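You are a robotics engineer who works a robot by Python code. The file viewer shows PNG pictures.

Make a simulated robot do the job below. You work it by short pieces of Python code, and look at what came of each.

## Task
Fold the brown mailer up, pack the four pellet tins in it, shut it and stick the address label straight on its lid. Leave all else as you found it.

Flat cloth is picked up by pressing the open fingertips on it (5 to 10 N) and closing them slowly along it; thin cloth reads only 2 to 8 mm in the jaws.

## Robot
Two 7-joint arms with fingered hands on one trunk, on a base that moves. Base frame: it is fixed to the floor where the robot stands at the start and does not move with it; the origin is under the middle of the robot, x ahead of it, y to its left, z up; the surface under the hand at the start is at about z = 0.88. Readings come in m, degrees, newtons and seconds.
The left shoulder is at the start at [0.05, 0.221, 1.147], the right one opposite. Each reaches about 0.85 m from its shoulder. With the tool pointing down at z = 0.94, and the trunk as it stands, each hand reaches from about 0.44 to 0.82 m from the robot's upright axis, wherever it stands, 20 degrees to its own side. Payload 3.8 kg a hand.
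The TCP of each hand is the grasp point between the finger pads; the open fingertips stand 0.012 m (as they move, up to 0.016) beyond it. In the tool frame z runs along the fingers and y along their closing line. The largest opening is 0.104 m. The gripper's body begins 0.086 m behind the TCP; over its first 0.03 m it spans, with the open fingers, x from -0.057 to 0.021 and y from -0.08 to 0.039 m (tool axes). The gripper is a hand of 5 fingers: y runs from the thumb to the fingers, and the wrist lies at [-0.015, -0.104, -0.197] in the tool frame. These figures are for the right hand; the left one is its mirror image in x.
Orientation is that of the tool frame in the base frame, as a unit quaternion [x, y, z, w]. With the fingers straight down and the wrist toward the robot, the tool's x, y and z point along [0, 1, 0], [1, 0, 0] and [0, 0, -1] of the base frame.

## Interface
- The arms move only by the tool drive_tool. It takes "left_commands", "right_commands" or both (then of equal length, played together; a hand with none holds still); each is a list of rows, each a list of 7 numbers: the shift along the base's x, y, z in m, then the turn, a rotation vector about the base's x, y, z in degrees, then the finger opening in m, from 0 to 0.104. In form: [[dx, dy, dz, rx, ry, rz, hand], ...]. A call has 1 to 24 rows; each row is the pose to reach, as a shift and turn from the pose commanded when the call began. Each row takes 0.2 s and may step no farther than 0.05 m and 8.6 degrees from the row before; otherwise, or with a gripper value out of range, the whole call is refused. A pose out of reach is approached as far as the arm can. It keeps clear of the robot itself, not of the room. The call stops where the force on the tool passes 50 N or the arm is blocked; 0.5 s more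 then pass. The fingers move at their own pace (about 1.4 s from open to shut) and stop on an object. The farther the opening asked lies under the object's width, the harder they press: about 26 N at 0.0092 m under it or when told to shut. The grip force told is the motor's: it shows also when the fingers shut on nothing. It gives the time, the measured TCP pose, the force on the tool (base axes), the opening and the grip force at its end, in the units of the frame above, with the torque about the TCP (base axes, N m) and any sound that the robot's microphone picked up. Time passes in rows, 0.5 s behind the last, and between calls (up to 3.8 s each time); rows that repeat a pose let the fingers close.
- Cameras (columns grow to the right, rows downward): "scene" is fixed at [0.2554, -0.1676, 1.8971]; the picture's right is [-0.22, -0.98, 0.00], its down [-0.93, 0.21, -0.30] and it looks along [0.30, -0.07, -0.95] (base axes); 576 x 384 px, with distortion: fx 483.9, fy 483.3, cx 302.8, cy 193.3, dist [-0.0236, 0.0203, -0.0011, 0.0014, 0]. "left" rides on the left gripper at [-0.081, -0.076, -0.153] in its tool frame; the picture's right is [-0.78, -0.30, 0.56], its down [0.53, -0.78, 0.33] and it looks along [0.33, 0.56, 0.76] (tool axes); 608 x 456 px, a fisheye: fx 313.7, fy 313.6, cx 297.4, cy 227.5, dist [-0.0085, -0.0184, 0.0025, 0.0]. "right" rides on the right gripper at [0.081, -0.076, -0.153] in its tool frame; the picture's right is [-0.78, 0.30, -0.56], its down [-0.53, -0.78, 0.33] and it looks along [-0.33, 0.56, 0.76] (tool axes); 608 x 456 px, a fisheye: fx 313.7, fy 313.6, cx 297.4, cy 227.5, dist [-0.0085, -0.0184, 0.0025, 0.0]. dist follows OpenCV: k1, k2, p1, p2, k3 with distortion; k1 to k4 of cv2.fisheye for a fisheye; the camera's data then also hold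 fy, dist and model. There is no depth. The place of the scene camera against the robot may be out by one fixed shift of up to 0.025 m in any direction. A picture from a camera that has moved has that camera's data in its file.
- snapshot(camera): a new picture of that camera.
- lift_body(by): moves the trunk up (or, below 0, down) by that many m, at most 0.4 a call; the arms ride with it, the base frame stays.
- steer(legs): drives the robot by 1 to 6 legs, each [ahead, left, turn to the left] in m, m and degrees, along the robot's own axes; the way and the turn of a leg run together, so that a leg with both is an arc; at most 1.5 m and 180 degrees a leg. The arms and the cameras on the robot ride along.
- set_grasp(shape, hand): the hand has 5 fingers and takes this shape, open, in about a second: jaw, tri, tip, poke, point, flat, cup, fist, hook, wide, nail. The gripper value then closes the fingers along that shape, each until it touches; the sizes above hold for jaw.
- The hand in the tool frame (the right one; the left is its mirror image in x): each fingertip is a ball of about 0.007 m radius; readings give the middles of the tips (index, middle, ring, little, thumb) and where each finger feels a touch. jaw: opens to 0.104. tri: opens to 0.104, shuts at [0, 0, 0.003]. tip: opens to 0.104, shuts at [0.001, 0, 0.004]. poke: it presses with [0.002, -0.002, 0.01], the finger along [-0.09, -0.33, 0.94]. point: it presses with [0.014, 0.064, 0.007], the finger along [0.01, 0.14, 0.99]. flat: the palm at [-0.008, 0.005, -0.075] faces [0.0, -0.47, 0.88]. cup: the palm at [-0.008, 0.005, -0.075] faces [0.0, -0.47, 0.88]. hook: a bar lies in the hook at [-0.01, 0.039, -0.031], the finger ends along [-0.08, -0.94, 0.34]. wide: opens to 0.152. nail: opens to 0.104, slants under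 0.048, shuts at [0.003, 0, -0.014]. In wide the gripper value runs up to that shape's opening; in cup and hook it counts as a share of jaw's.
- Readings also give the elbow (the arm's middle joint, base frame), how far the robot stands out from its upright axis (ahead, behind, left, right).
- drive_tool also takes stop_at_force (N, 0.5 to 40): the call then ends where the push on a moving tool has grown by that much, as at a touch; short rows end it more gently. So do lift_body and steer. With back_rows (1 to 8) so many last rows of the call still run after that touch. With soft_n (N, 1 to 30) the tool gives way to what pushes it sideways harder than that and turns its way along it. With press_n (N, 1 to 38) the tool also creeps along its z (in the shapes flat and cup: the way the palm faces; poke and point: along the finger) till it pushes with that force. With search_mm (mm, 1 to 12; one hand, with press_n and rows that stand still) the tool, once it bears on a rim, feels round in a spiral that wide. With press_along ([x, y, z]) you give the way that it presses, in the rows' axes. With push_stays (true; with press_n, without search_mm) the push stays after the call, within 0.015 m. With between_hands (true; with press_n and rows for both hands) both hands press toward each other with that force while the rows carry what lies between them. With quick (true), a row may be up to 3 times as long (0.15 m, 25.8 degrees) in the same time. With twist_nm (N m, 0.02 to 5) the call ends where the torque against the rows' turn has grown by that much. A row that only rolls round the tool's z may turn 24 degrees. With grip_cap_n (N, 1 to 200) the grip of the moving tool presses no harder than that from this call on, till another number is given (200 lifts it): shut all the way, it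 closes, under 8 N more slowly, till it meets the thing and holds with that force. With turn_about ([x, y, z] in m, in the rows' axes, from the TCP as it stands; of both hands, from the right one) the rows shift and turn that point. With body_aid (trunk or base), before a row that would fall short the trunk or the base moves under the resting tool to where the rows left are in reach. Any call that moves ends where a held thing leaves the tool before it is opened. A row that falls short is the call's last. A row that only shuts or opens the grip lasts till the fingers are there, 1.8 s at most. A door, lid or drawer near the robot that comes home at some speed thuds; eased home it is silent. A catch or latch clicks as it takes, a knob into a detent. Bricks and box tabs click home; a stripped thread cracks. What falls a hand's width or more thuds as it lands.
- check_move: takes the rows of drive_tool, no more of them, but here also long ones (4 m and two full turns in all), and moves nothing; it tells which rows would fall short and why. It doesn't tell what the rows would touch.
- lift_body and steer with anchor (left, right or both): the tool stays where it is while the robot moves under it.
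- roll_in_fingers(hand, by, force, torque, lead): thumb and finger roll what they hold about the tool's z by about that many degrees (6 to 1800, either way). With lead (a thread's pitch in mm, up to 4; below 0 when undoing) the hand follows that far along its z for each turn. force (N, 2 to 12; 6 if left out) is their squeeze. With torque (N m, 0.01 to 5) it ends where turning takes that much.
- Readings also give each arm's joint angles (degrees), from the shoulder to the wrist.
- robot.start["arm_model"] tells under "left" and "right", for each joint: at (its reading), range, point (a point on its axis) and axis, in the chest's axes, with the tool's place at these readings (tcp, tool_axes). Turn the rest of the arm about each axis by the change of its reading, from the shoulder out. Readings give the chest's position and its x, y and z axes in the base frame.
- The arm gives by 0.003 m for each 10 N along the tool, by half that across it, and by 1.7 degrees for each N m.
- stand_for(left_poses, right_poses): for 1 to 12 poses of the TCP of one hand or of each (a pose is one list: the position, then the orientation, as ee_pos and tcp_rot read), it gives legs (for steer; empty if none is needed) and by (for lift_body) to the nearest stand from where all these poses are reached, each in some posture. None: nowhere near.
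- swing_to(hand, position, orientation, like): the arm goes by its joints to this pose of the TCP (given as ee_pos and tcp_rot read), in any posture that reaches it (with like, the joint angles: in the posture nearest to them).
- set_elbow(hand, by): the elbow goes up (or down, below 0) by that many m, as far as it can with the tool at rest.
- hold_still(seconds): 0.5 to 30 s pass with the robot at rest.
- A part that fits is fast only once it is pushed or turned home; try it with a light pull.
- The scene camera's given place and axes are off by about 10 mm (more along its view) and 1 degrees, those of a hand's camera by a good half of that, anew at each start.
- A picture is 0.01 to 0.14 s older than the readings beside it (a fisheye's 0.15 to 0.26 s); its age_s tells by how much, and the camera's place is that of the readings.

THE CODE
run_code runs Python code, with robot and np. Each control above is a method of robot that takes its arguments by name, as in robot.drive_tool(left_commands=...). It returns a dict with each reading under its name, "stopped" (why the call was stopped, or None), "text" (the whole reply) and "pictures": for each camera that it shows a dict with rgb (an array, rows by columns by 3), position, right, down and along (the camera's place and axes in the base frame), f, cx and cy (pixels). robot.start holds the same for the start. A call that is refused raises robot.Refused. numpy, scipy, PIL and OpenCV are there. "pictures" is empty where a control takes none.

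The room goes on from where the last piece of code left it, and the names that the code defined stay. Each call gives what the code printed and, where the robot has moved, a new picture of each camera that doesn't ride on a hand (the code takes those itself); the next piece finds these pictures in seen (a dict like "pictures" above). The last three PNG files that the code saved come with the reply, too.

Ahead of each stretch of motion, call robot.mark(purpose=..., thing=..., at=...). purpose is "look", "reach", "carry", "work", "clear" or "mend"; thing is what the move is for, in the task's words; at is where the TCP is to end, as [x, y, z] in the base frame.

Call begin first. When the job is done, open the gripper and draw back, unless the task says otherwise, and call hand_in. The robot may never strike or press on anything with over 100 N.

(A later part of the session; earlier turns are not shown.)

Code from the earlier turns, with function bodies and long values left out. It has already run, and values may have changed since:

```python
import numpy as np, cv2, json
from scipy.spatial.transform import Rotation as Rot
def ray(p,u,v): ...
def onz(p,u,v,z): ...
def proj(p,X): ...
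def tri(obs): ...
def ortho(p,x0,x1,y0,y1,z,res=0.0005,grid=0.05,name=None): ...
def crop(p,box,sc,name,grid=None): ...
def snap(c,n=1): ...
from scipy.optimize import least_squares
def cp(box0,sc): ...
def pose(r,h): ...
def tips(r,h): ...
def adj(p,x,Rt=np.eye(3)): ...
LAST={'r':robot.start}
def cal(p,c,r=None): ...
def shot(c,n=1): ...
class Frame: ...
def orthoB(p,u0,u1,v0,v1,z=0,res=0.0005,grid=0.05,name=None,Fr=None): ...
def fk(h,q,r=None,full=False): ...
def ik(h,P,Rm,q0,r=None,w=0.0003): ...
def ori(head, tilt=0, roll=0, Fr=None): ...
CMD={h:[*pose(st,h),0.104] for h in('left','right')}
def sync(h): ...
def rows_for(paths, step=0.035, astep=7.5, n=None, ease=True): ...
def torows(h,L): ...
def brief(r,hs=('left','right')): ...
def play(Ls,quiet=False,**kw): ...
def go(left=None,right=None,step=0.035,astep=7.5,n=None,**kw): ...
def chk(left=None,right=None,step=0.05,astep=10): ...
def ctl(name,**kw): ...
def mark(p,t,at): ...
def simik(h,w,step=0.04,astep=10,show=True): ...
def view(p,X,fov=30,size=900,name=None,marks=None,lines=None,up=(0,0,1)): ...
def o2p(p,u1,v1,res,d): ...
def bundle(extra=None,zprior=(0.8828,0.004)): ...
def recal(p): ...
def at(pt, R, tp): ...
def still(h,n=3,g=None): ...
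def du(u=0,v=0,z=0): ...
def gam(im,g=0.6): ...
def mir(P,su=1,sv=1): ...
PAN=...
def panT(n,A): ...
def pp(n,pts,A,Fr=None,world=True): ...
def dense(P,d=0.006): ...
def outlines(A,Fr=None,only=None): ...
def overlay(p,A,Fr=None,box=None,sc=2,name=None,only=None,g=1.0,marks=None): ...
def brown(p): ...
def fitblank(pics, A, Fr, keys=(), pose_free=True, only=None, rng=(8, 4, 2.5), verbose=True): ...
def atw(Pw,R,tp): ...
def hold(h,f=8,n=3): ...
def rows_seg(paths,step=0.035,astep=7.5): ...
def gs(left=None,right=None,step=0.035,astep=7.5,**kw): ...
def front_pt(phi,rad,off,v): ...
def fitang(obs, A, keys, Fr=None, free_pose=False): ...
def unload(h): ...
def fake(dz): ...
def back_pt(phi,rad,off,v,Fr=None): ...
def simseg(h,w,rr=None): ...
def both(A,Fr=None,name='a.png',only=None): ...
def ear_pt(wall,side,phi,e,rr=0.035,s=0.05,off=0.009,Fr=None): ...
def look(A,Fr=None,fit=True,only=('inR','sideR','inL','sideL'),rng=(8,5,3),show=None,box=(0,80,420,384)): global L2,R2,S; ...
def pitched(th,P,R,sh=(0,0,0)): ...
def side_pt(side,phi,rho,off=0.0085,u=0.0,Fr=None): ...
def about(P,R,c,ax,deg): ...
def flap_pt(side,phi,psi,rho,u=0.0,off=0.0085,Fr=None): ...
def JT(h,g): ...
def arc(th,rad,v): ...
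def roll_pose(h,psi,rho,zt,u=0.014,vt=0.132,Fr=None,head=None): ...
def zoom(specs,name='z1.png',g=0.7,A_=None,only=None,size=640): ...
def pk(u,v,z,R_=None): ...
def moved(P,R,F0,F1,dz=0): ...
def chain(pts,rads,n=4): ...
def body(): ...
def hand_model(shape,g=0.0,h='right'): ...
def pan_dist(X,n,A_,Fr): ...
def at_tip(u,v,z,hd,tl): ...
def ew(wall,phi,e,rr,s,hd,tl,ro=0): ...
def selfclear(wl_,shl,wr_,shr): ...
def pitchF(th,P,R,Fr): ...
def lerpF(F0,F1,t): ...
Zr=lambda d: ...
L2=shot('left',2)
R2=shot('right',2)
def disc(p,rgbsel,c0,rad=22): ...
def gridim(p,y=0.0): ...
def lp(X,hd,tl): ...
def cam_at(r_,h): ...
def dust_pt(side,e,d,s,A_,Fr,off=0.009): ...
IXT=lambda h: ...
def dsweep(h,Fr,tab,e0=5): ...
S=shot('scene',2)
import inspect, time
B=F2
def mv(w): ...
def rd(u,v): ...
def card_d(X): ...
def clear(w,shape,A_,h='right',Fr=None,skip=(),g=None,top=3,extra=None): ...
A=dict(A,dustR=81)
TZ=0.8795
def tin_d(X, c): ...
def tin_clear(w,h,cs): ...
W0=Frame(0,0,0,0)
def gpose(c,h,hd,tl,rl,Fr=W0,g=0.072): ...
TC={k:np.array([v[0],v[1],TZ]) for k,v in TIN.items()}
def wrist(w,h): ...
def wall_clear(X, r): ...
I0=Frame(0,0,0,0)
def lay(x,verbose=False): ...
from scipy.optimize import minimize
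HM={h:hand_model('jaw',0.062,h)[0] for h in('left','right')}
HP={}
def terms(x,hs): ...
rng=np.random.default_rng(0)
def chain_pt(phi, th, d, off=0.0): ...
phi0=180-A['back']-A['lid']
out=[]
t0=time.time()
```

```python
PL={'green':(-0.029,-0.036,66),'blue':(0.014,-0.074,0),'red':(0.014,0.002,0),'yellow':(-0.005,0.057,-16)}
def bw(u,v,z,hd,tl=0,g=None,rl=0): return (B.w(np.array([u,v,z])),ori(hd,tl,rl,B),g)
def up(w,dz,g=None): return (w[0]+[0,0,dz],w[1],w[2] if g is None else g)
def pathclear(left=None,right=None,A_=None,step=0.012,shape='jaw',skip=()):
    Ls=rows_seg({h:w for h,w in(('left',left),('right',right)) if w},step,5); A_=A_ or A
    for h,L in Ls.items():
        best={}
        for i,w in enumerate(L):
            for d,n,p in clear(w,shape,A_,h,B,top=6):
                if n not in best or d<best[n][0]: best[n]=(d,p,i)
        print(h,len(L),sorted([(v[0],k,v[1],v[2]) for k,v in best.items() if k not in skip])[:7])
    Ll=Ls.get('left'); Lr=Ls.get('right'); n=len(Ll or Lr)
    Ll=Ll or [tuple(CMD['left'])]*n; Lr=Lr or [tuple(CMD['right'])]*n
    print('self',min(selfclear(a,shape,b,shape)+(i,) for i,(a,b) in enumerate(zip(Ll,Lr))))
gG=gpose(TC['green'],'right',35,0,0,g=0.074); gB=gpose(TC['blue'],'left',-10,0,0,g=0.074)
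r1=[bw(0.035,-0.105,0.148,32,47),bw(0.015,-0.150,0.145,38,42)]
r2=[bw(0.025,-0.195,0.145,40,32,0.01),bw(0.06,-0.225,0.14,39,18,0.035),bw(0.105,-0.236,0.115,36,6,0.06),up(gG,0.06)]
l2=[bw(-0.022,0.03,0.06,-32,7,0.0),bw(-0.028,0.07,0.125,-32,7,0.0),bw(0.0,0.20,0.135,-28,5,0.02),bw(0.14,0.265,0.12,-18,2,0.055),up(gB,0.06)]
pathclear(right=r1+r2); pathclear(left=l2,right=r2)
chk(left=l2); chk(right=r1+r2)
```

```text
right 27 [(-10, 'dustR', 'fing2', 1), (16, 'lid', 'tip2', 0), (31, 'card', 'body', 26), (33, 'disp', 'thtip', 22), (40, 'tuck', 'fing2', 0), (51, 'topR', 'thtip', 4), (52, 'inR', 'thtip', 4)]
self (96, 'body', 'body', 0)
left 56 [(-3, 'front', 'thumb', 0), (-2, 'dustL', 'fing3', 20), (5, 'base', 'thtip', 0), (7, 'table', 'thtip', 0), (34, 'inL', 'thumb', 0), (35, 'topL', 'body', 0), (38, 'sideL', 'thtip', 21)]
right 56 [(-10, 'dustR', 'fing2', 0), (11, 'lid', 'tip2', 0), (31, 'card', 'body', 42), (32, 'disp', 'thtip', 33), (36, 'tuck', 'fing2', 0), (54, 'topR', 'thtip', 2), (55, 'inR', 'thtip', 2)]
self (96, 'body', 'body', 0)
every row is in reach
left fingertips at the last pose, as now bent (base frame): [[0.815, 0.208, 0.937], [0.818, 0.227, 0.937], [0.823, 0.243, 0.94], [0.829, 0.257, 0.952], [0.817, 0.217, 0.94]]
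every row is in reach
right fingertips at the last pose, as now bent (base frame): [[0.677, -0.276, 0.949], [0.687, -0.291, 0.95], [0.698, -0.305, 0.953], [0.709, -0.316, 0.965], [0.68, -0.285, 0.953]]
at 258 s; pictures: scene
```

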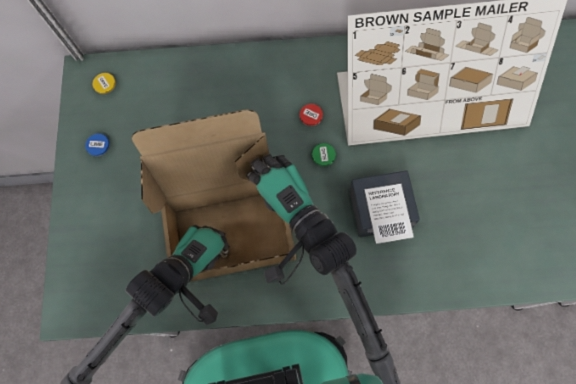

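```python
l2=[bw(-0.022,0.03,0.055,-32,7,0.0),bw(-0.035,0.05,0.115,-32,7,0.0),bw(-0.045,0.14,0.13,-31,6,0.0),bw(0.02,0.24,0.135,-26,4,0.025),bw(0.15,0.268,0.115,-18,2,0.055),up(gB,0.06)]
r2=[bw(0.018,-0.175,0.145,39,37,0.0),bw(0.028,-0.2,0.145,40,30,0.015),bw(0.055,-0.222,0.14,39,20,0.035),bw(0.09,-0.233,0.125,37,10,0.052),bw(0.125,-0.236,0.095,36,3,0.066),up(gG,0.06)]
print(clear(r1[-1],'jaw',A,'right',B))
pathclear(left=l2)
mark('clear','right dust flap of the mailer',r1[-1][0])
r=gs(right=r1,step=0.018)
if not r['stopped']:
    unload('left')
    mark('reach','green pellet tin (right hand) and blue pellet tin (left hand)',r2[-1][0])
    r=gs(left=l2,right=r2,step=0.032)
    F_=look(A,B,only=('front','sideL','sideR'),box=(60,80,400,330))
```

```text
[(12, 'dustR', 'tip0'), (57, 'sideR', 'thtip'), (57, 'topR', 'thtip')]
left 52 [(0, 'front', 'thumb', 0), (12, 'base', 'thtip', 0), (13, 'table', 'thtip', 0), (17, 'dustL', 'fing3', 13), (33, 'topL', 'thtip', 14), (34, 'inL', 'thtip', 14), (36, 'sideL', 'thtip', 14)]
self (44, 'body', 'body', 3)
t 259.9 stopped: None
  left box [-0.0349  0.0288  0.0119] err [ 0.5 -0.9 -0.2] ang 0.2 F [ 1.5136  1.0812 26.2   ] w 0.0 gf 21.4 q [15.9, 26.9, -46.2, 118.7, 21.2, -61.5, 11.4]
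  right box [ 0.0127 -0.1507  0.1442] err [-2.3382 -0.7518 -0.8   ] ang 1.2 F [ 0.2    -0.0025 -1.    ] w 0.0 gf 22.0 q [-20.9, 47.3, 10.1, 126.7, 89.9, -28.3, -42.2]
  | left_still pressing with: 26
  | left_touch: [[-0.0065, 0.0035, 0.0069], -, -, -, -]
  | right joints allow a turn about the tool's z of: [70.0, -190.0]
t 265.2 stopped: None
  left box [0.2768 0.2658 0.0722] err [-2.0397  3.3789 -1.6   ] ang 1.1 F [0.2037 0.2975 0.    ] w 0.0728 gf 0.1 q [58.0, 15.4, -26.4, 49.8, 31.0, -63.7, -0.9]
  right box [ 0.1348 -0.234   0.0722] err [-2.271   0.0337 -1.6   ] ang 1.2 F [-0.5112 -0.8937 -0.3   ] w 0.0762 gf 0.1 q [39.1, 47.4, -30.5, 85.4, 67.6, -66.0, -20.0]
  | left joints allow a turn about the tool's z of: [30.0, -60.0]
  | right joints allow a turn about the tool's z of: [120.0, -70.0]
fit [ 0.5412 -0.0533  0.8812] -0.17 {} n 158 med 0.37
at 265 s; pictures: scene, a.png, b.png
```

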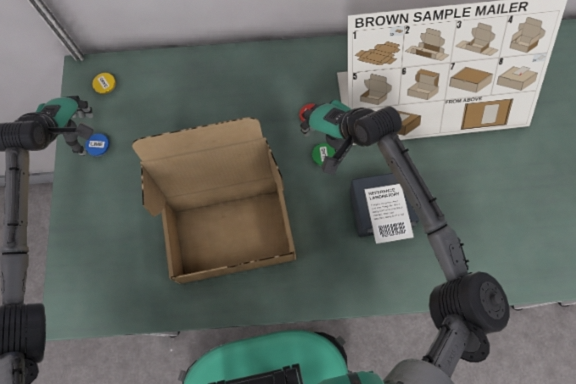

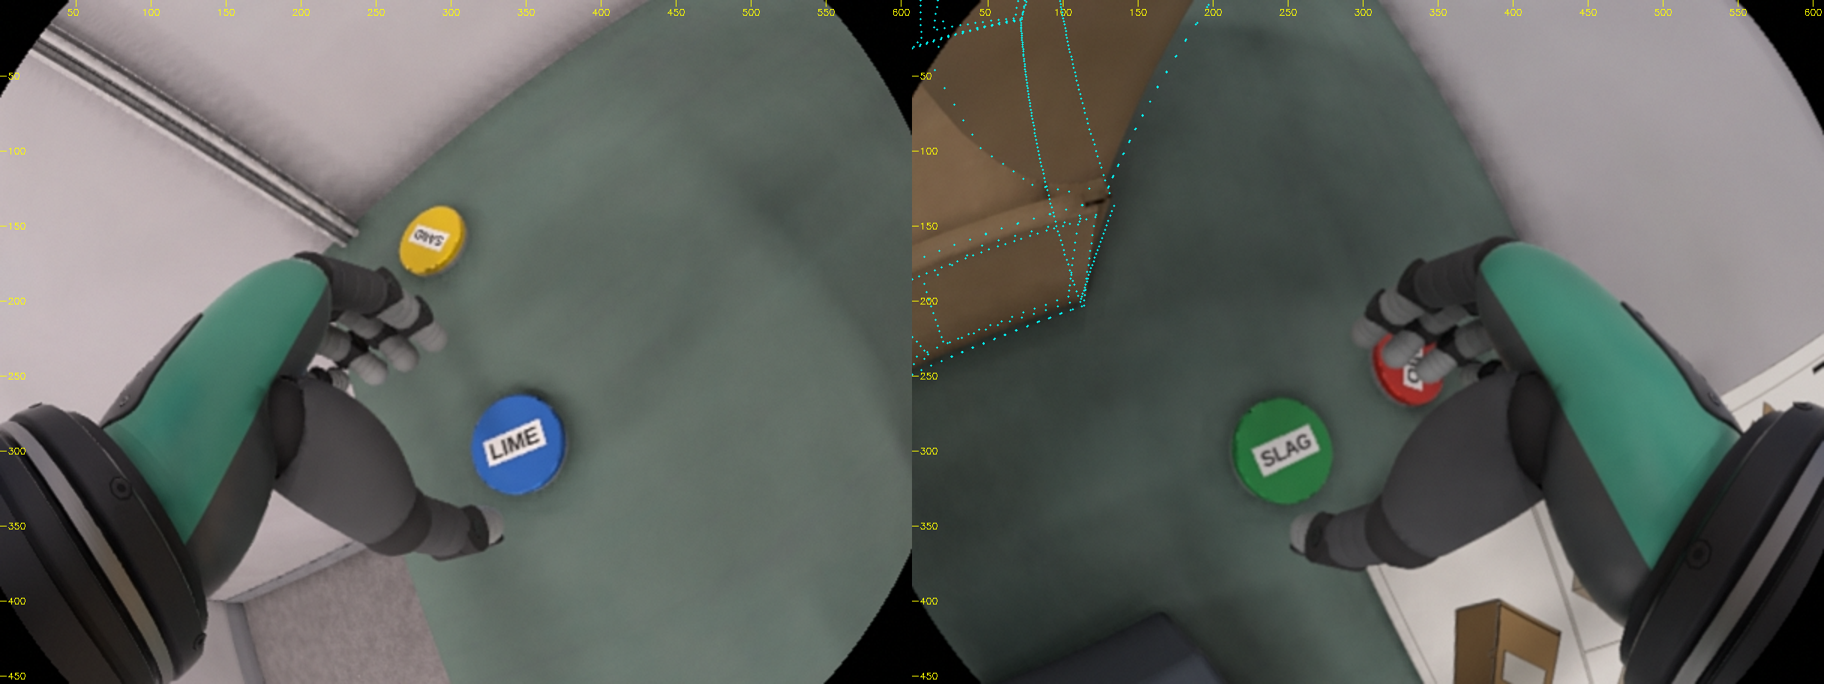

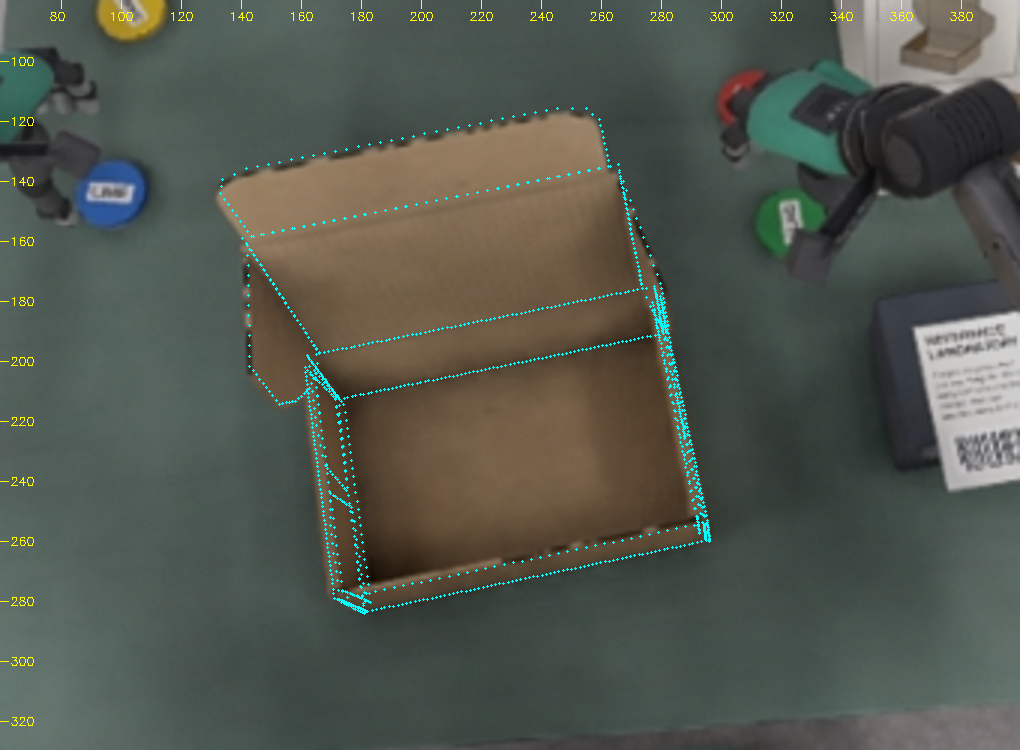

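```python
def tinfit(p,k,c,z=0.8905):
    im=p['rgb'].astype(float); uv=proj(p,np.array([c[0],c[1],z]))[0]; rad=np.linalg.norm(proj(p,np.array([c[0]+0.04,c[1],z]))[0]-uv); rad=max(rad,np.linalg.norm(proj(p,np.array([c[0],c[1]+0.04,z]))[0]-uv))
    R_,G_,B_=im[...,0],im[...,1],im[...,2]
    f={'green':(G_-(R_+B_)/2)/(G_+10)>0.36,'blue':(B_-R_)/(B_+10)>0.35,'red':(R_-G_)/(R_+10)>0.25,'yellow':(R_-B_)/(R_+10)>0.35}[k]
    yy,xx=np.mgrid[:im.shape[0],:im.shape[1]]; m=f&((xx-uv[0])**2+(yy-uv[1])**2<rad**2)
    cs,_=cv2.findContours(m.astype(np.uint8),cv2.RETR_EXTERNAL,cv2.CHAIN_APPROX_NONE); cc=max(cs,key=cv2.contourArea)[:,0,:].astype(float)
    out=[]
    for zz in (z-0.003,):
        Q=np.array([onz(p,a,b,zz) for a,b in cc])[:,:2]
        s=least_squares(lambda y:np.linalg.norm(Q-y[:2],axis=1)-y[2],[*Q.mean(0),0.026],loss='soft_l1',f_scale=0.001); out=s.x
    return out
for k,p in [('green',R2),('blue',L2),('yellow',L2),('blue',S),('yellow',S)]: print(k,np.round(tinfit(p,k,TC[k]),4),TC[k])
A2,F2=fitblank([S,R2],A,B,keys=('lid','tuck','dustL','dustR'),only=('front','sideL','sideR','tuck','dustR','dustL','lid'),rng=(6,4,3))
```

```text
green [ 0.6829 -0.2842  0.0269] [ 0.6824 -0.2858  0.8795]
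blue [0.8155 0.2152 0.0272] [0.8171 0.216  0.8795]
yellow [0.9742 0.1871 0.0289] [0.9752 0.1876 0.8795]
blue [0.8176 0.2159 0.0277] [0.8171 0.216  0.8795]
yellow [0.9757 0.1876 0.0284] [0.9752 0.1876 0.8795]
fit [ 0.5415 -0.0511  0.8812] -0.18 {'lid': np.float64(0.5), 'tuck': np.float64(-3.0), 'dustL': np.float64(81.8), 'dustR': np.float64(76.5)} n 309 med 0.35
at 265 s; pictures: none, as the robot has not moved
```

```python
r=LAST['r']
for h in('left','right'):
    P,R_=pose(r,h); T=np.array(tips(r,h)); print(h,P.round(4),T.round(4).tolist())
print(r['text'][:2500])
```

```text
left [0.8147 0.2174 0.9534] [[0.8568, 0.2042, 0.9489], [0.8595, 0.2203, 0.9492], [0.8622, 0.2378, 0.9531], [0.8632, 0.2502, 0.9644], [0.7709, 0.2253, 0.9517]]
right [ 0.679  -0.2841  0.9534] [[0.7113, -0.2541, 0.9473], [0.7211, -0.2677, 0.9483], [0.7317, -0.2811, 0.9524], [0.7412, -0.2934, 0.9657], [0.6421, -0.3097, 0.9522]]
t: 265.2
left_ee_pos: [0.8147, 0.2174, 0.9534]
left_tcp_rot: [0.766, 0.643, -0.005, -0.008]
left_wrist_force: [0.2, 0.3, 0.0]
left_torque: [0.03, 0.03, 0.0]
left_gripper_width: 0.0728
left_gripper_force: 0.1
left_shape: jaw
left_fingertips: [[-0.0057, 0.0438, 0.0037], [0.0106, 0.0437, 0.0034], [0.0283, 0.0433, -0.0004], [0.0407, 0.0419, -0.0117], [0.0002, -0.0445, 0.0025]]
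left_joint angles: [58.0, 15.4, -26.4, 49.8, 31.0, -63.7, -0.9]
left_elbow: [0.3936, 0.2853, 1.1251]
right_ee_pos: [0.679, -0.2841, 0.9534]
right_tcp_rot: [0.46, 0.888, -0.008, -0.006]
right_wrist_force: [-0.5, -0.9, -0.3]
right_torque: [0.0, -0.01, -0.03]
right_gripper_width: 0.0762
right_gripper_force: 0.1
right_shape: jaw
right_fingertips: [[0.0058, 0.0438, 0.0053], [-0.0109, 0.0439, 0.0042], [-0.028, 0.0448, 0.0], [-0.0435, 0.0452, -0.0133], [0.0004, -0.0449, 0.0021]]
right_joint angles: [39.1, 47.4, -30.5, 85.4, 67.6, -66.0, -20.0]
right_elbow: [0.2853, -0.4276, 1.1114]
left joints allow a turn about the tool's z of: [30.0, -60.0]
right joints allow a turn about the tool's z of: [120.0, -70.0]
trunk travel left (down, up): [-0.335, 0.121]
robot x, y, heading: [0.123, -0.0037, 0.0]
stands out: [0.769, 0.35, 0.354, 0.501]
chest position: [0.1018, 0.0003, 1.2647]
chest axes: [[0.9992, 0.0, -0.0403], [0.0, 1.0, 0.0002], [0.0403, -0.0002, 0.9992]]
at 265 s; pictures: none, as the robot has not moved
```

```python
TC['green'][:2]=[0.6828,-0.2847]; TC['blue'][:2]=[0.816,0.2154]; TC['yellow'][:2]=[0.9748,0.1873]
def gpose(c,h,hd,tl=3,rl=0,Fr=W0,g=0.072):
    R_=ori(hd,tl,rl,Fr); sx=1 if h=='right' else -1
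    return (atw(np.array([c[0],c[1],c[2]+0.009]),R_,np.array([-0.002*sx,0,0.0038])),R_,g)
gG=gpose(TC['green']+[0.0015,0,0],'right',35,g=0.074); gB=gpose(TC['blue']+[0.001,-0.002,0],'left',-10,g=0.074)
mark('reach','green and blue pellet tins',gG[0])
r=gs(left=[up(gB,0.015),gB],right=[up(gG,0.015),gG],step=[0.023,0.008])
for h in('left','right'): print(h,np.round(tips(r,h)[:,2]-TZ,4))
```

```text
t 266.7 stopped: None
  left box [0.2766 0.2626 0.012 ] err [-1.8568  2.7351  0.9052] ang 1.3 F [0.1062 0.4987 2.2   ] w 0.0728 gf 0.0 q [53.6, 13.9, -26.3, 45.2, 30.4, -52.7, -2.7]
  right box [ 0.1374 -0.2334  0.0117] err [-1.3899 -0.3242  0.6052] ang 1.5 F [ 0.495  -0.4062  3.1   ] w 0.0761 gf 0.1 q [33.6, 44.9, -30.4, 80.6, 67.9, -56.9, -26.0]
  | left_touch: [-, -, -, -, [-0.0031, -0.0498, 0.0109]]
  | right_touch: [-, -, -, -, [0.0028, -0.0494, 0.0108]]
  | left joints allow a turn about the tool's z of: [20.0, -60.0]
  | right joints allow a turn about the tool's z of: [170.0, -60.0]
left [0.0113 0.0116 0.0153 0.0266 0.0099]
right [0.0094 0.0104 0.0145 0.0277 0.0094]
at 267 s; pictures: scene
```

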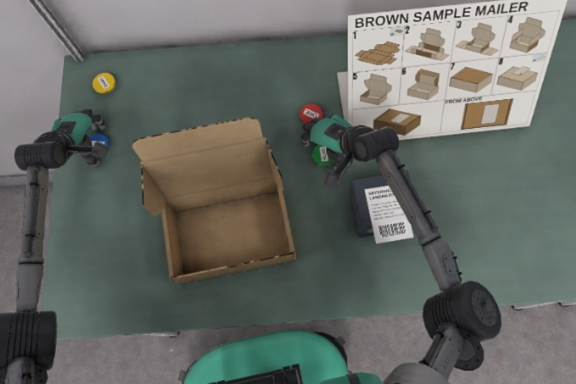

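```python
R2=shot('right',1); L2=shot('left',1)
zoom([(L2,TC['blue']+[0,0,0.01],40),(R2,TC['green']+[0,0,0.01],40)],'c.png')
```

```text
at 267 s; pictures: c.png
```

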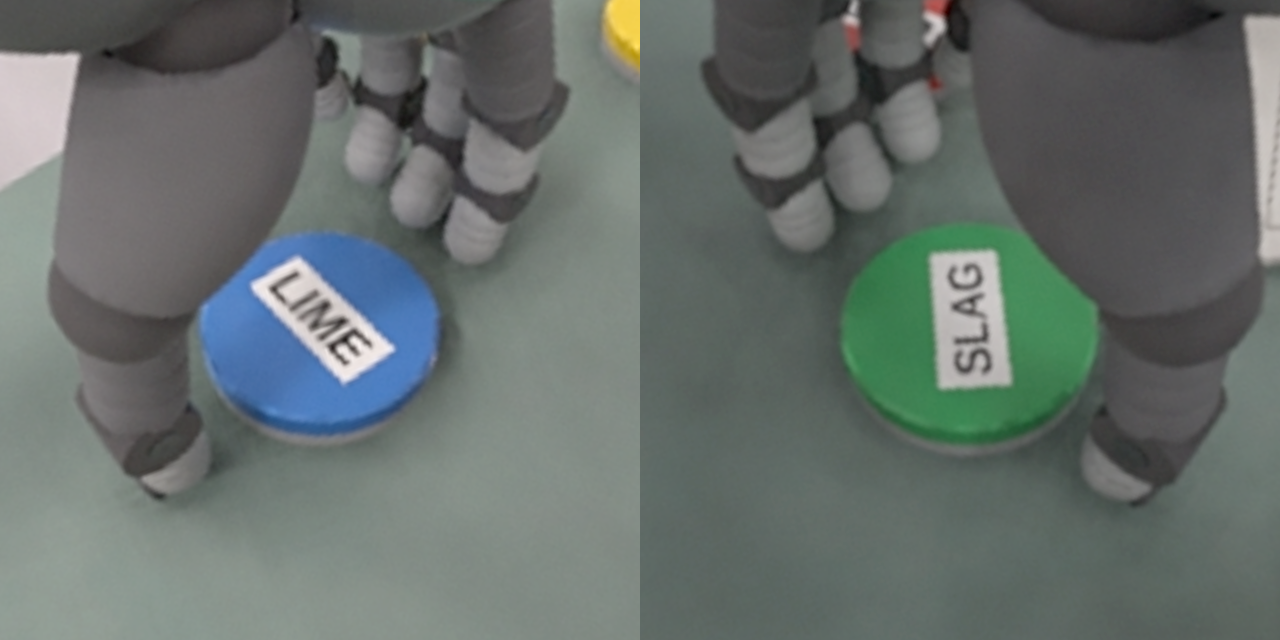

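```python
def retilt(h,deg,g):
    P,R_,_=CMD[h]; c=P+R_@np.array([0,-0.045,0.004]); Q=Rot.from_rotvec(R_[:,0]*np.radians(deg)).as_matrix()
    return (c+Q@(P-c),Q@R_,g)
wl_=retilt('left',2.2,0.044); wr_=retilt('right',1.2,0.044)
print((wl_[0]-CMD['left'][0]).round(4), (wl_[1][:,1]).round(3), CMD['left'][1][:,1].round(3))
assert wl_[0][2]<CMD['left'][0][2]
mark('reach','green and blue pellet tins',wr_[0])
r=play({'left':[wl_]*4,'right':[wr_]*4},grip_cap_n=20)
for h in('left','right'): print(h,np.round(tips(r,h)[:,2]-TZ,4))
```

```text
[ 0.0002 -0.     -0.0017] [ 0.985 -0.174  0.014] [ 0.983 -0.173  0.052]
t 268.0 stopped: None
  left box [0.277  0.2621 0.0101] err [-1.6644  2.2717  0.7269] ang 0.9 F [ 0.8875 -1.0111  4.3   ] w 0.0447 gf 9.5 q [55.9, 12.8, -26.5, 41.3, 30.7, -53.4, -3.6]
  right box [ 0.1375 -0.2334  0.0113] err [-1.3908 -0.3949  1.1433] ang 1.2 F [ 0.0826 -1.4011  6.3   ] w 0.0479 gf 12.9 q [34.5, 44.5, -31.0, 80.0, 67.2, -58.0, -25.5]
  | left_mean force: [0.61, -0.27, 3.05]
  | left_touch: [[-0.0057, 0.0285, 0.0068], [0.0088, 0.0272, 0.0041], -, -, [-0.0002, -0.0246, 0.0029]]
  | right_mean force: [-1.24, -0.7, 5.68]
  | right_touch: [[0.0064, 0.028, 0.0078], -, -, -, [0.003, -0.0378, 0.0114]]
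  | left joints allow a turn about the tool's z of: [20.0, -50.0]
  | right joints allow a turn about the tool's z of: [160.0, -60.0]
left [0.0076 0.0078 0.0115 0.0238 0.0089]
right [0.0083 0.0094 0.0126 0.0252 0.009 ]
at 268 s; pictures: scene
```

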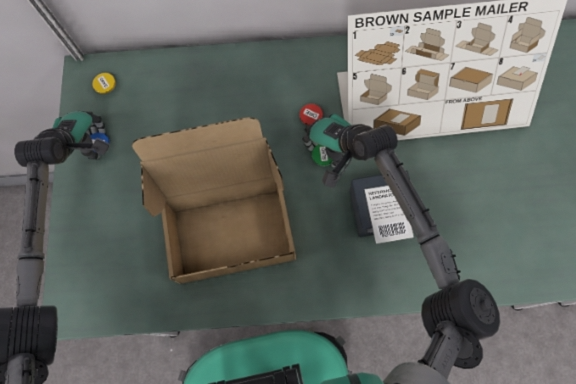

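```python
print(r['left_fingertips'],r['right_fingertips'])
a=tuple(CMD['left']); b=tuple(CMD['right'])
mark('carry','green and blue pellet tins',b[0]+[0,0,0.03])
dz=[0.0006,0.001,0.001,0.004,0.014,0.03]
r=play({'left':[up(a,z,0.040) for z in dz],'right':[up(b,z,0.040) for z in dz]},grip_cap_n=20)
print(r['left_fingertips'],r['right_fingertips'])
R2=shot('right',1); L2=shot('left',1)
zoom([(L2,pose(r,'left')[0],40),(R2,pose(r,'right')[0],40)],'c2.png')
```

```text
[[-0.0063, 0.0305, 0.0041], [0.0107, 0.0312, 0.004], [0.0277, 0.025, 0.0003], [0.043, 0.0269, -0.012], [-0.0002, -0.0311, 0.0029]] [[0.0062, 0.0303, 0.0051], [-0.0114, 0.0292, 0.0039], [-0.0275, 0.0307, 0.0006], [-0.043, 0.0325, -0.0121], [0.0004, -0.0347, 0.0036]]
t 269.7 stopped: None
  left box [0.278  0.2637 0.0382] err [-0.6644  3.8717 -1.1731] ang 1.4 F [-0.2925  0.6037 -0.2   ] w 0.0447 gf 12.3 q [56.3, 14.0, -26.3, 45.9, 30.3, -58.1, -2.2]
  right box [ 0.1363 -0.2344  0.0381] err [-2.5908 -1.3949 -2.0567] ang 1.1 F [ 0.8987 -0.1112 -0.5   ] w 0.0432 gf 8.7 q [35.6, 46.1, -30.1, 83.0, 67.7, -60.7, -23.3]
  | left_touch: [[-0.0055, 0.0258, 0.0042], [0.0088, 0.0264, 0.004], -, -, [0.0, -0.025, 0.0033]]
  | right_touch: [[0.0047, 0.0243, 0.0045], [-0.0101, 0.0232, 0.0043], -, -, [0.0003, -0.0287, 0.0035]]
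  | left joints allow a turn about the tool's z of: [20.0, -60.0]
  | right joints allow a turn about the tool's z of: [170.0, -70.0]
[[-0.0063, 0.0298, 0.0044], [0.0107, 0.0312, 0.004], [0.0287, 0.023, 0.0004], [0.043, 0.0259, -0.0116], [-0.0002, -0.0311, 0.0029]] [[0.0058, 0.0292, 0.0042], [-0.0108, 0.0276, 0.0035], [-0.0277, 0.0217, 0.0002], [-0.0431, 0.0234, -0.0122], [-0.0003, -0.0329, 0.0032]]
at 270 s; pictures: scene, c2.png
```

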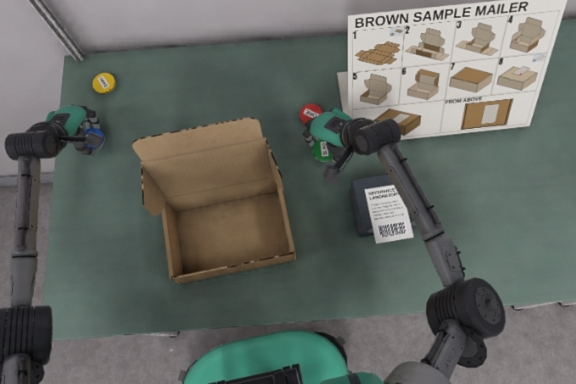

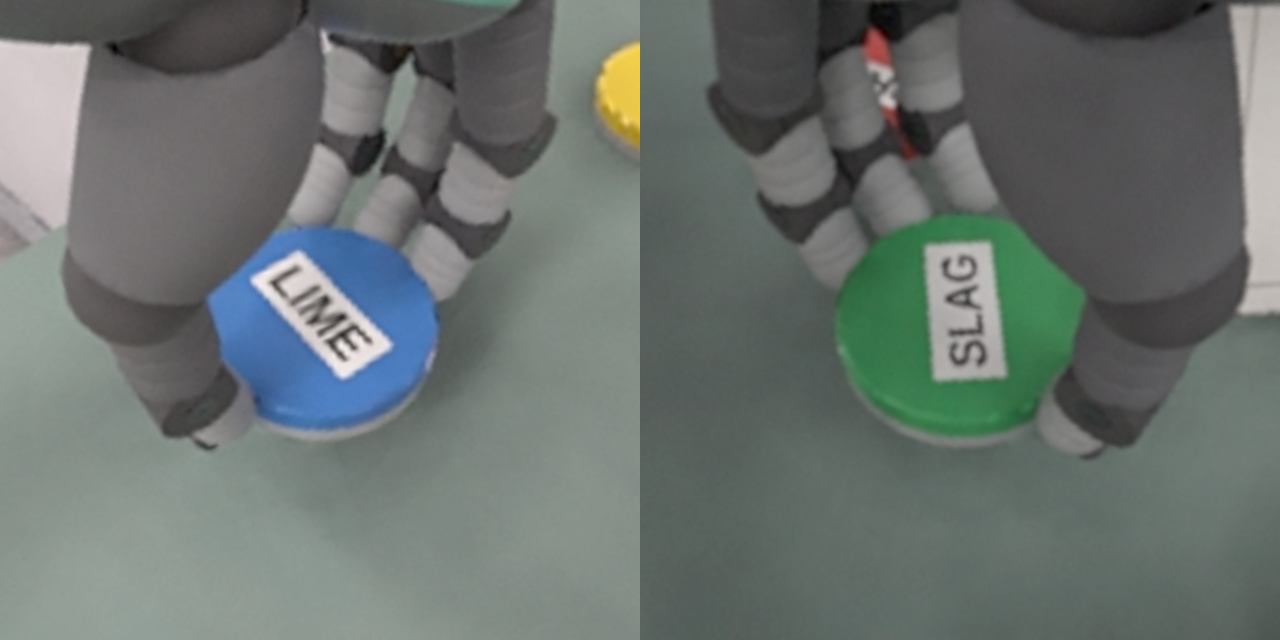

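```python
B=Frame(0.5414,-0.0517,0.2,0.8812); A=dict(A,lid=-2,tuck=3,dustL=82,dustR=77)
def ppose(k,h,tl,z,g): 
    u,v,hd=PL[k]; R_=ori(hd,tl,0,B); sx=1 if h=='right' else -1
    P=atw(B.w(np.array([u,v,0])),R_,np.array([-0.002*sx,-0.001,0.0038])); P[2]=z; return (P,R_,g)
pG=ppose('green','right',1.8,0.8948,0.040)
rr=[bw(0.125,-0.232,0.085,36,2),bw(0.07,-0.228,0.122,40,2),bw(-0.025,-0.205,0.125,48,2),bw(-0.05,-0.13,0.125,56,2),bw(-0.04,-0.06,0.12,64,2),up(pG,0.07),up(pG,0.02),pG]
ll=[bw(0.262,0.264,0.075,-10,1),bw(0.21,0.266,0.11,-11,1),bw(0.13,0.268,0.125,-12,1),bw(0.07,0.268,0.125,-13,1),bw(0.03,0.266,0.125,-14,1),bw(0.005,0.262,0.125,-15,1),bw(-0.02,0.255,0.125,-15,1),bw(-0.028,0.25,0.125,-15,1)]
pathclear(left=ll,right=rr,skip=('base','table'))
chk(left=ll,right=rr)
```

```text
left 43 [(69, 'tuck', 'body', 6), (70, 'lid', 'body', 5), (71, 'dustL', 'body', 7), (113, 'sideL', 'tip0', 42), (113, 'topL', 'tip0', 42), (119, 'earFL', 'tip0', 42), (120, 'earBL', 'tip0', 42)]
right 43 [(11, 'dustR', 'fing3', 24), (17, 'front', 'thumb', 42), (24, 'inR', 'thumb', 42), (25, 'topR', 'thumb', 42), (29, 'card', 'body', 0), (30, 'earFR', 'thumb', 42), (32, 'disp', 'thtip', 6)]
self (217, 'body', 'body', 34)
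every row is in reach
left fingertips at the last pose, as now bent (base frame): [[0.538, 0.188, 1.001], [0.544, 0.204, 1.001], [0.54, 0.223, 1.005], [0.547, 0.236, 1.017], [0.482, 0.209, 1.002]]
right fingertips at the last pose, as now bent (base frame): [[0.515, -0.057, 0.889], [0.53, -0.065, 0.889], [0.542, -0.078, 0.893], [0.558, -0.082, 0.905], [0.496, -0.116, 0.889]]
at 270 s; pictures: scene
```

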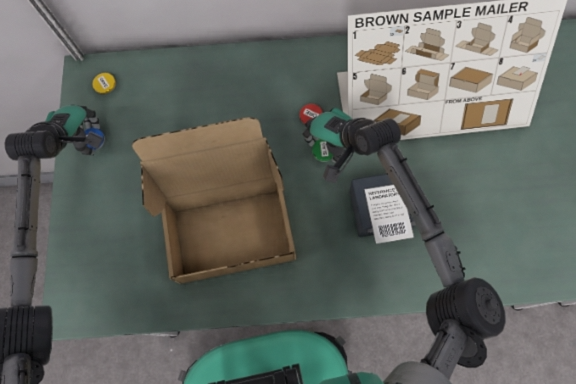

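```python
rr[3]=bw(-0.056,-0.135,0.125,56,2); rr[4]=bw(-0.046,-0.062,0.12,64,2)
pathclear(right=rr,skip=('base','table'))
mark('carry','green pellet tin',pG[0])
r=gs(left=ll,right=rr,step=[0.03,0.035,0.035,0.035,0.03,0.025,0.02,0.008])
if not r['stopped']:
    print(np.round(tips(r,'right')[:,2]-0.8812,4))
    F_=look(A,B,only=('front','sideL','sideR'),box=(60,80,400,330))
```

```text
right 45 [(17, 'dustR', 'fing3', 24), (17, 'front', 'thumb', 44), (24, 'inR', 'thumb', 44), (25, 'topR', 'thumb', 44), (29, 'card', 'body', 0), (30, 'earFR', 'thumb', 44), (32, 'disp', 'thtip', 6)]
self (236, 'body', 'fing3', 37)
t 274.3 stopped: None
  left box [-0.0304  0.2531  0.1243] err [-2.4275  3.0993 -0.7   ] ang 1.5 F [ 0.6007  0.1979 -0.5   ] w 0.0446 gf 11.8 q [5.5, 41.2, -7.2, 137.6, 36.4, -89.1, 21.4]
  right box [-0.0317 -0.0354  0.0137] err [-1.2511 -1.0114  0.1   ] ang 1.1 F [0.7017 0.4976 5.1   ] w 0.0432 gf 9.6 q [23.8, 45.8, -41.6, 115.4, 62.2, -61.8, -21.8]
  | left_touch: [[-0.0046, 0.0257, 0.0044], [0.0093, 0.026, 0.0033], -, -, [-0.0004, -0.0244, 0.0027]]
  | right_touch: [[0.0032, 0.0237, 0.0042], [-0.0097, 0.0231, 0.0035], -, -, [0.0014, -0.0321, 0.0062]]
  | left joints allow a turn about the tool's z of: [220.0, -40.0]
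  | right joints allow a turn about the tool's z of: [130.0, -180.0]
[0.0103 0.0105 0.0135 0.0258 0.0101]
fit [ 0.5413 -0.0529  0.8812] -0.06 {} n 131 med 0.38
at 274 s; pictures: scene, a.png, b.png
```

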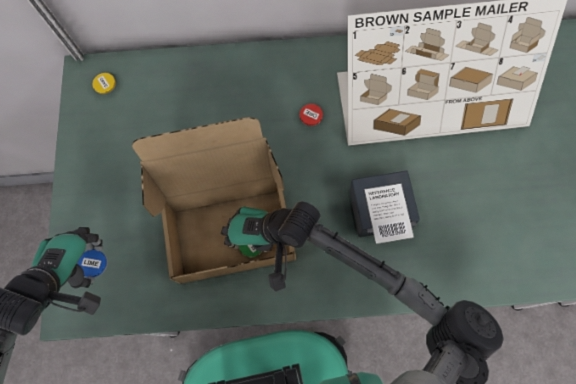

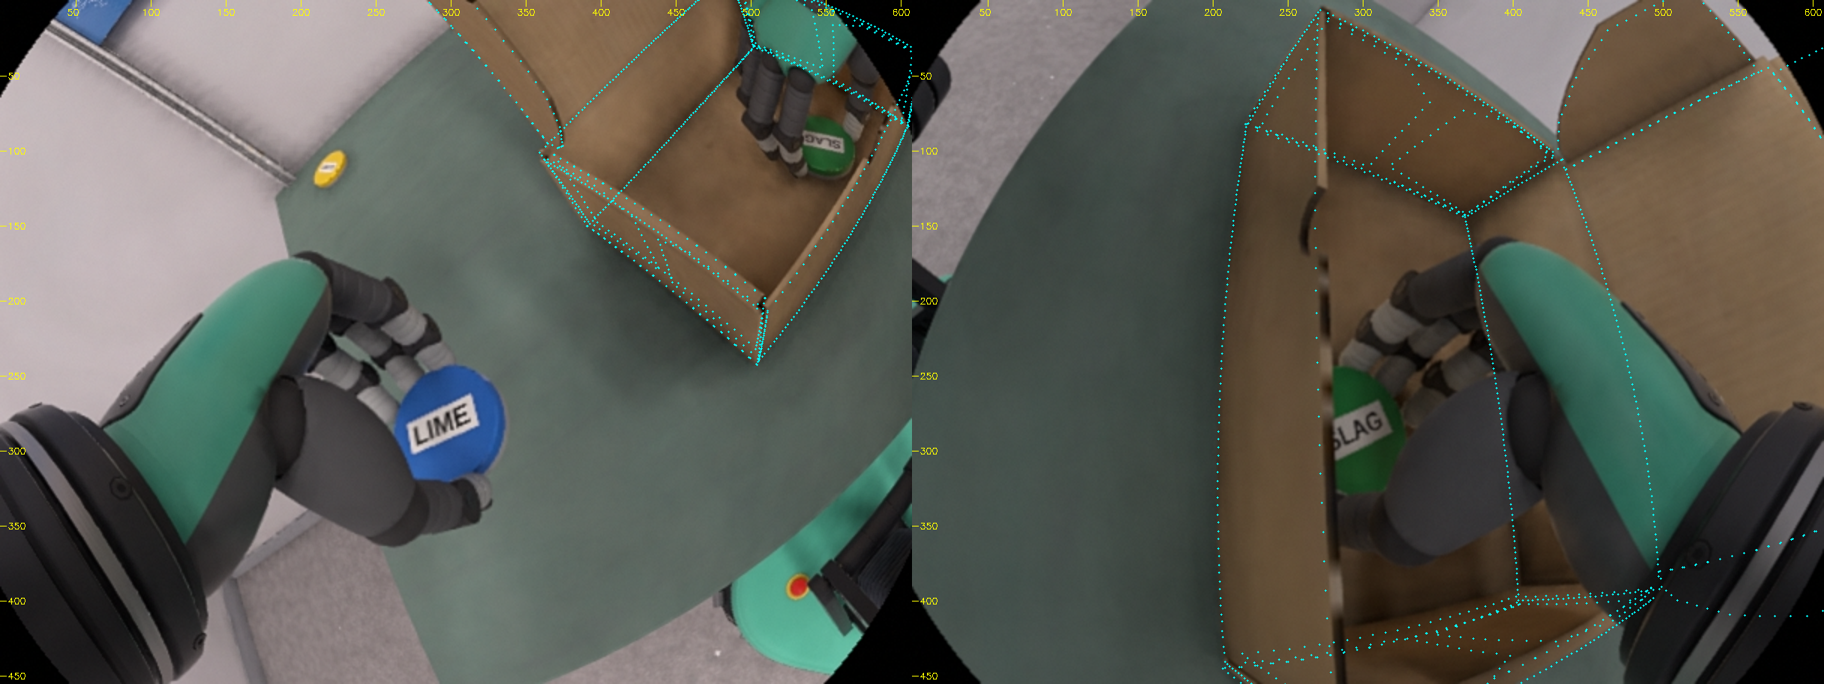

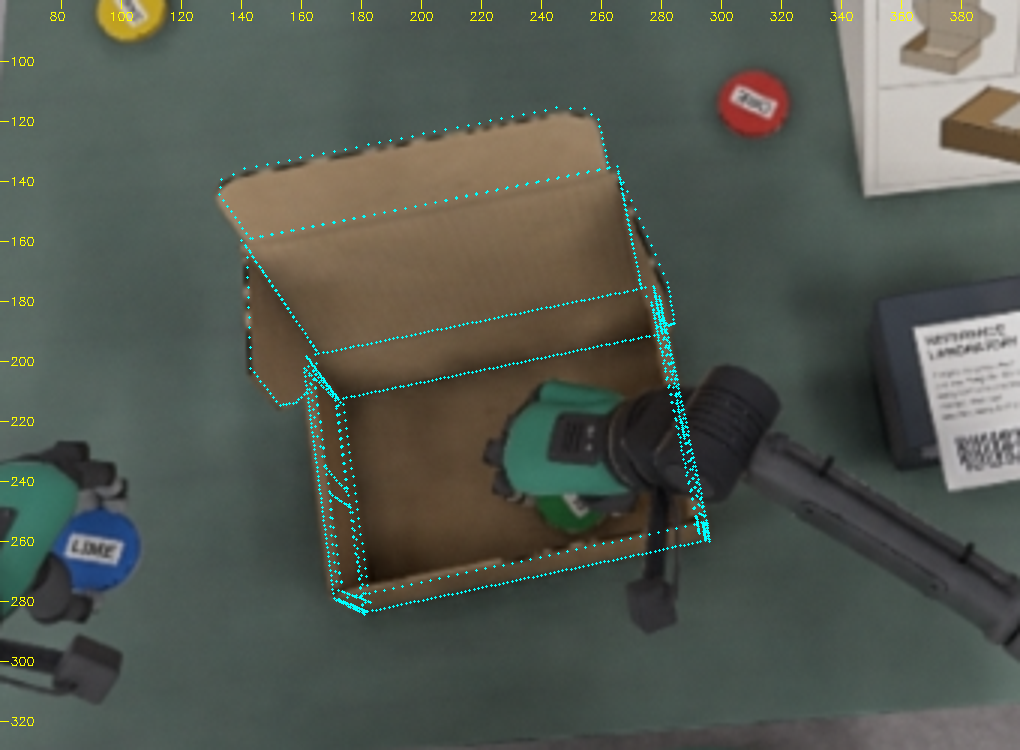

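```python
A['front']=90.5
gR=gpose(TC['red']+[0.001,0,0],'right',-12,tl=1.8,g=0.074)
pB=ppose('blue','left',0.8,0.8955,0.040); pB=(pB[0]+[0.001,-0.002,0],pB[1],pB[2])
rel=up(tuple(CMD['right']),0.001,0.060)
rr=[up(rel,0.065),bw(-0.044,-0.055,0.12,64,2),bw(-0.056,-0.135,0.125,56,2),bw(-0.025,-0.21,0.125,47,2,0.064),bw(0.07,-0.242,0.12,34,2,0.068),bw(0.16,-0.25,0.105,15,2,0.074),bw(0.22,-0.238,0.085,-3,2),up(gR,0.05),up(gR,0.04)]
ll=[bw(-0.035,0.235,0.122,-15,1),bw(-0.04,0.215,0.12,-15,1),bw(-0.05,0.16,0.118,-15,1),bw(-0.05,0.09,0.116,-14,1),bw(-0.03,0.0,0.114,-9,1),bw(0.002,-0.06,0.10,-3,1),up(pB,0.055),up(pB,0.02),pB]
sv=list(CMD['right']); CMD['right']=list(rel)
pathclear(left=ll,right=rr,skip=('base','table'))
CMD['right']=sv
chk(left=ll,right=rr)
print(tin_clear((pB[0],pB[1],0.06),'left',[B.w(np.array([-0.031,-0.036,0]))]))
```

```text
left 53 [(13, 'back', 'fing2', 52), (17, 'inR', 'body', 52), (17, 'lid', 'fing2', 49), (17, 'topR', 'body', 52), (19, 'dustL', 'fing3', 24), (22, 'dustR', 'fing0', 47), (22, 'earBR', 'body', 52)]
right 53 [(1, 'card', 'body', 42), (13, 'dustR', 'fing3', 17), (14, 'front', 'thumb', 0), (19, 'tuck', 'body', 47), (21, 'lid', 'body', 47), (22, 'inR', 'thumb', 0), (23, 'topR', 'thumb', 0)]
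self (94, 'body', 'body', 38)
every row is in reach
left fingertips at the last pose, as now bent (base frame): [[0.586, -0.132, 0.89], [0.587, -0.115, 0.89], [0.579, -0.098, 0.894], [0.582, -0.083, 0.906], [0.526, -0.127, 0.892]]
right fingertips at the last pose, as now bent (base frame): [[0.814, -0.277, 0.927], [0.811, -0.294, 0.927], [0.801, -0.308, 0.93], [0.799, -0.325, 0.942], [0.753, -0.272, 0.927]]
9
at 274 s; pictures: scene
```

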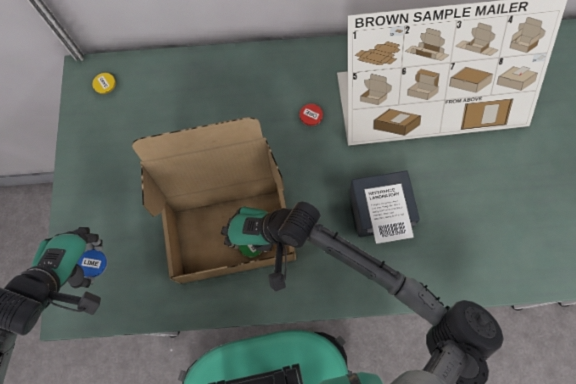

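```python
for u_ in (0.03,0.07,0.11,0.15,0.19,0.22,0.245):
    res=[]
    for v_ in np.arange(-0.25,-0.195,0.008):
        for hd in (-20,-10,0,10,20,30,40,50):
            for z_ in ((0.12,) if u_<0.08 else (0.1,0.06)):
                c=[x for x in clear(bw(u_,v_,z_,hd,2,0.066),'jaw',A,'right',B,top=3) if x[1]!='table'][:2]
                res.append((c[0][0],round(v_,3),hd,z_,c[0][1],c[1][:2]))
    res.sort(reverse=True); print(u_,[ (a,float(b),c,d,e) for a,b,c,d,e,f in res[:6]])
```

```text
0.03 [(55, -0.21, 10, 0.12, 'dustR'), (52, -0.218, 10, 0.12, 'disp'), (51, -0.202, 0, 0.12, 'dustR'), (51, -0.21, 20, 0.12, 'dustR'), (51, -0.21, 0, 0.12, 'disp'), (50, -0.202, -10, 0.12, 'disp')]
0.07 [(58, -0.21, 10, 0.12, 'disp'), (57, -0.218, 0, 0.12, 'disp'), (56, -0.202, 10, 0.12, 'dustR'), (56, -0.21, 0, 0.12, 'dustR'), (53, -0.202, 0, 0.12, 'dustR'), (53, -0.21, 20, 0.12, 'disp')]
0.11 [(48, -0.202, 30, 0.1, 'disp'), (45, -0.202, 40, 0.1, 'disp'), (44, -0.202, 50, 0.1, 'disp'), (41, -0.21, 30, 0.1, 'disp'), (39, -0.21, 50, 0.1, 'disp'), (39, -0.21, 40, 0.1, 'disp')]
0.15 [(58, -0.202, 50, 0.1, 'card'), (52, -0.202, 40, 0.1, 'dustR'), (52, -0.21, 40, 0.1, 'card'), (51, -0.21, 50, 0.1, 'card'), (49, -0.202, 50, 0.06, 'card'), (45, -0.21, 40, 0.06, 'card')]
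0.19 [(39, -0.202, 40, 0.1, 'card'), (38, -0.202, 30, 0.1, 'dustR'), (37, -0.21, 30, 0.1, 'card'), (33, -0.202, 50, 0.1, 'card'), (33, -0.21, 40, 0.1, 'card'), (32, -0.202, 40, 0.06, 'card')]
0.22 [(33, -0.202, 30, 0.1, 'card'), (30, -0.21, 20, 0.1, 'lid'), (27, -0.202, 30, 0.06, 'card'), (26, -0.21, 30, 0.1, 'card'), (25, -0.202, 40, 0.1, 'card'), (24, -0.21, 20, 0.06, 'dustR')]
0.245 [(41, -0.21, -20, 0.1, 'tuck'), (40, -0.218, -20, 0.06, 'card'), (39, -0.21, -20, 0.06, 'lid'), (37, -0.218, -20, 0.1, 'card'), (33, -0.202, -20, 0.1, 'tuck'), (33, -0.226, -20, 0.06, 'card')]
at 274 s; pictures: none, as the robot has not moved
```

```python
gR=gpose(TC['red']+[0.001,0,0],'right',-8,tl=1.8,g=0.074)
rr=[up(rel,0.065),bw(-0.046,-0.055,0.12,64,2),bw(-0.06,-0.135,0.125,55,2),bw(-0.025,-0.203,0.125,44,2,0.064),bw(0.08,-0.21,0.118,35,2,0.066),bw(0.20,-0.206,0.10,29,2,0.07),bw(0.243,-0.213,0.08,11,2,0.074),bw(0.247,-0.223,0.06,-3,2),up(gR,0.035)]
sv=list(CMD['right']); CMD['right']=list(rel)
pathclear(left=ll,right=rr,skip=('base','table'))
CMD['right']=sv
r=chk(left=ll,right=rr)
```

```text
left 53 [(13, 'back', 'fing2', 52), (17, 'inR', 'body', 52), (17, 'lid', 'fing2', 49), (17, 'topR', 'body', 52), (19, 'dustL', 'fing3', 24), (22, 'dustR', 'fing0', 48), (22, 'earBR', 'body', 52)]
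right 53 [(14, 'front', 'thumb', 0), (16, 'dustR', 'fing3', 17), (20, 'lid', 'body', 48), (21, 'tuck', 'body', 47), (22, 'inR', 'thumb', 0), (23, 'topR', 'thumb', 0), (27, 'card', 'body', 51)]
self (99, 'body', 'body', 35)
every row is in reach
left fingertips at the last pose, as now bent (base frame): [[0.586, -0.132, 0.89], [0.587, -0.115, 0.89], [0.579, -0.098, 0.894], [0.582, -0.083, 0.906], [0.526, -0.127, 0.892]]
right fingertips at the last pose, as now bent (base frame): [[0.814, -0.275, 0.922], [0.812, -0.292, 0.922], [0.803, -0.307, 0.925], [0.802, -0.323, 0.937], [0.753, -0.274, 0.922]]
at 274 s; pictures: scene
```

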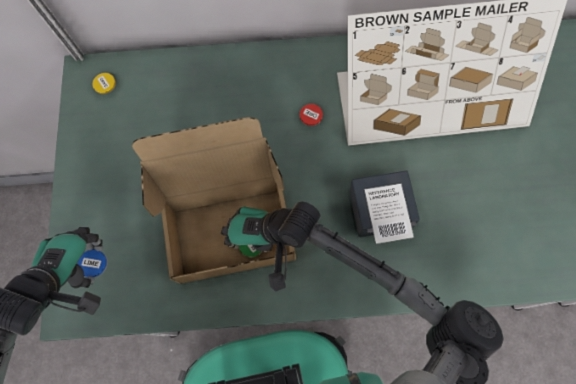

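```python
mark('clear','green pellet tin',rel[0])
r=play({'right':[rel,up(rel,0.002)]},quiet=True)
print(r['right_gripper_width'],r.get('right_touch'))
mark('carry','blue pellet tin (the right hand reaches for the red one)',pB[0])
r=gs(left=ll,right=rr,step=[0.025,0.03,0.032,0.032,0.032,0.032,0.025,0.018,0.009])
if not r['stopped']:
    print(np.round(tips(r,'left')[:,2]-0.8812,4))
    F_=look(A,B,only=('front','sideL','sideR'),box=(60,80,400,330))
    print(np.round(tinfit(R2,'red',TC['red']),4))
```

```text
0.0492 None
t 279.1 stopped: None
  left box [-0.0369  0.0243  0.1129] err [-1.9217  1.8223 -1.6   ] ang 0.9 F [0.601  0.2979 0.2   ] w 0.0442 gf 12.1 q [29.0, 11.2, -50.5, 123.5, 3.2, -103.9, 44.2]
  right box [ 0.0528 -0.2098  0.1172] err [-0.9766 -1.5389 -2.55  ] ang 1.5 F [0.2028 0.7993 0.7   ] w 0.065 gf 0.0 q [25.7, 62.1, -22.4, 110.9, 73.1, -64.7, -9.2]
  | left_touch: [[-0.0054, 0.0258, 0.0043], [0.0096, 0.0259, 0.0046], -, -, [-0.0007, -0.0262, 0.0026]]
  | left joints allow a turn about the tool's z of: [240.0, -20.0]
  | right joints allow a turn about the tool's z of: [160.0, -170.0]
t 281.9 stopped: None
  left box [ 0.0145 -0.0744  0.0147] err [-1.412   3.6474  0.4   ] ang 1.3 F [-0.0979  0.6003  3.2   ] w 0.0443 gf 11.9 q [42.0, -0.2, -68.3, 88.5, 2.9, -90.0, 68.7]
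  right box [ 0.2441 -0.2273  0.0444] err [-1.2503 -0.3686 -1.6981] ang 1.0 F [ 1.1993 -0.2042 -0.2   ] w 0.0739 gf 0.1 q [50.9, 29.2, -37.5, 64.2, 30.1, -61.5, 26.6]
  | left_touch: [[-0.0063, 0.0259, 0.0063], [0.0091, 0.0261, 0.0043], -, -, [0.0002, -0.0256, 0.0031]]
  | left joints allow a turn about the tool's z of: [140.0, -40.0]
  | right joints allow a turn about the tool's z of: [70.0, -50.0]
[0.0098 0.0099 0.0141 0.0261 0.0119]
fit [ 0.541  -0.0507  0.8812] -0.37 {} n 63 med 0.21
[ 0.7854 -0.281   0.0276]
at 282 s; pictures: scene, a.png, b.png
```

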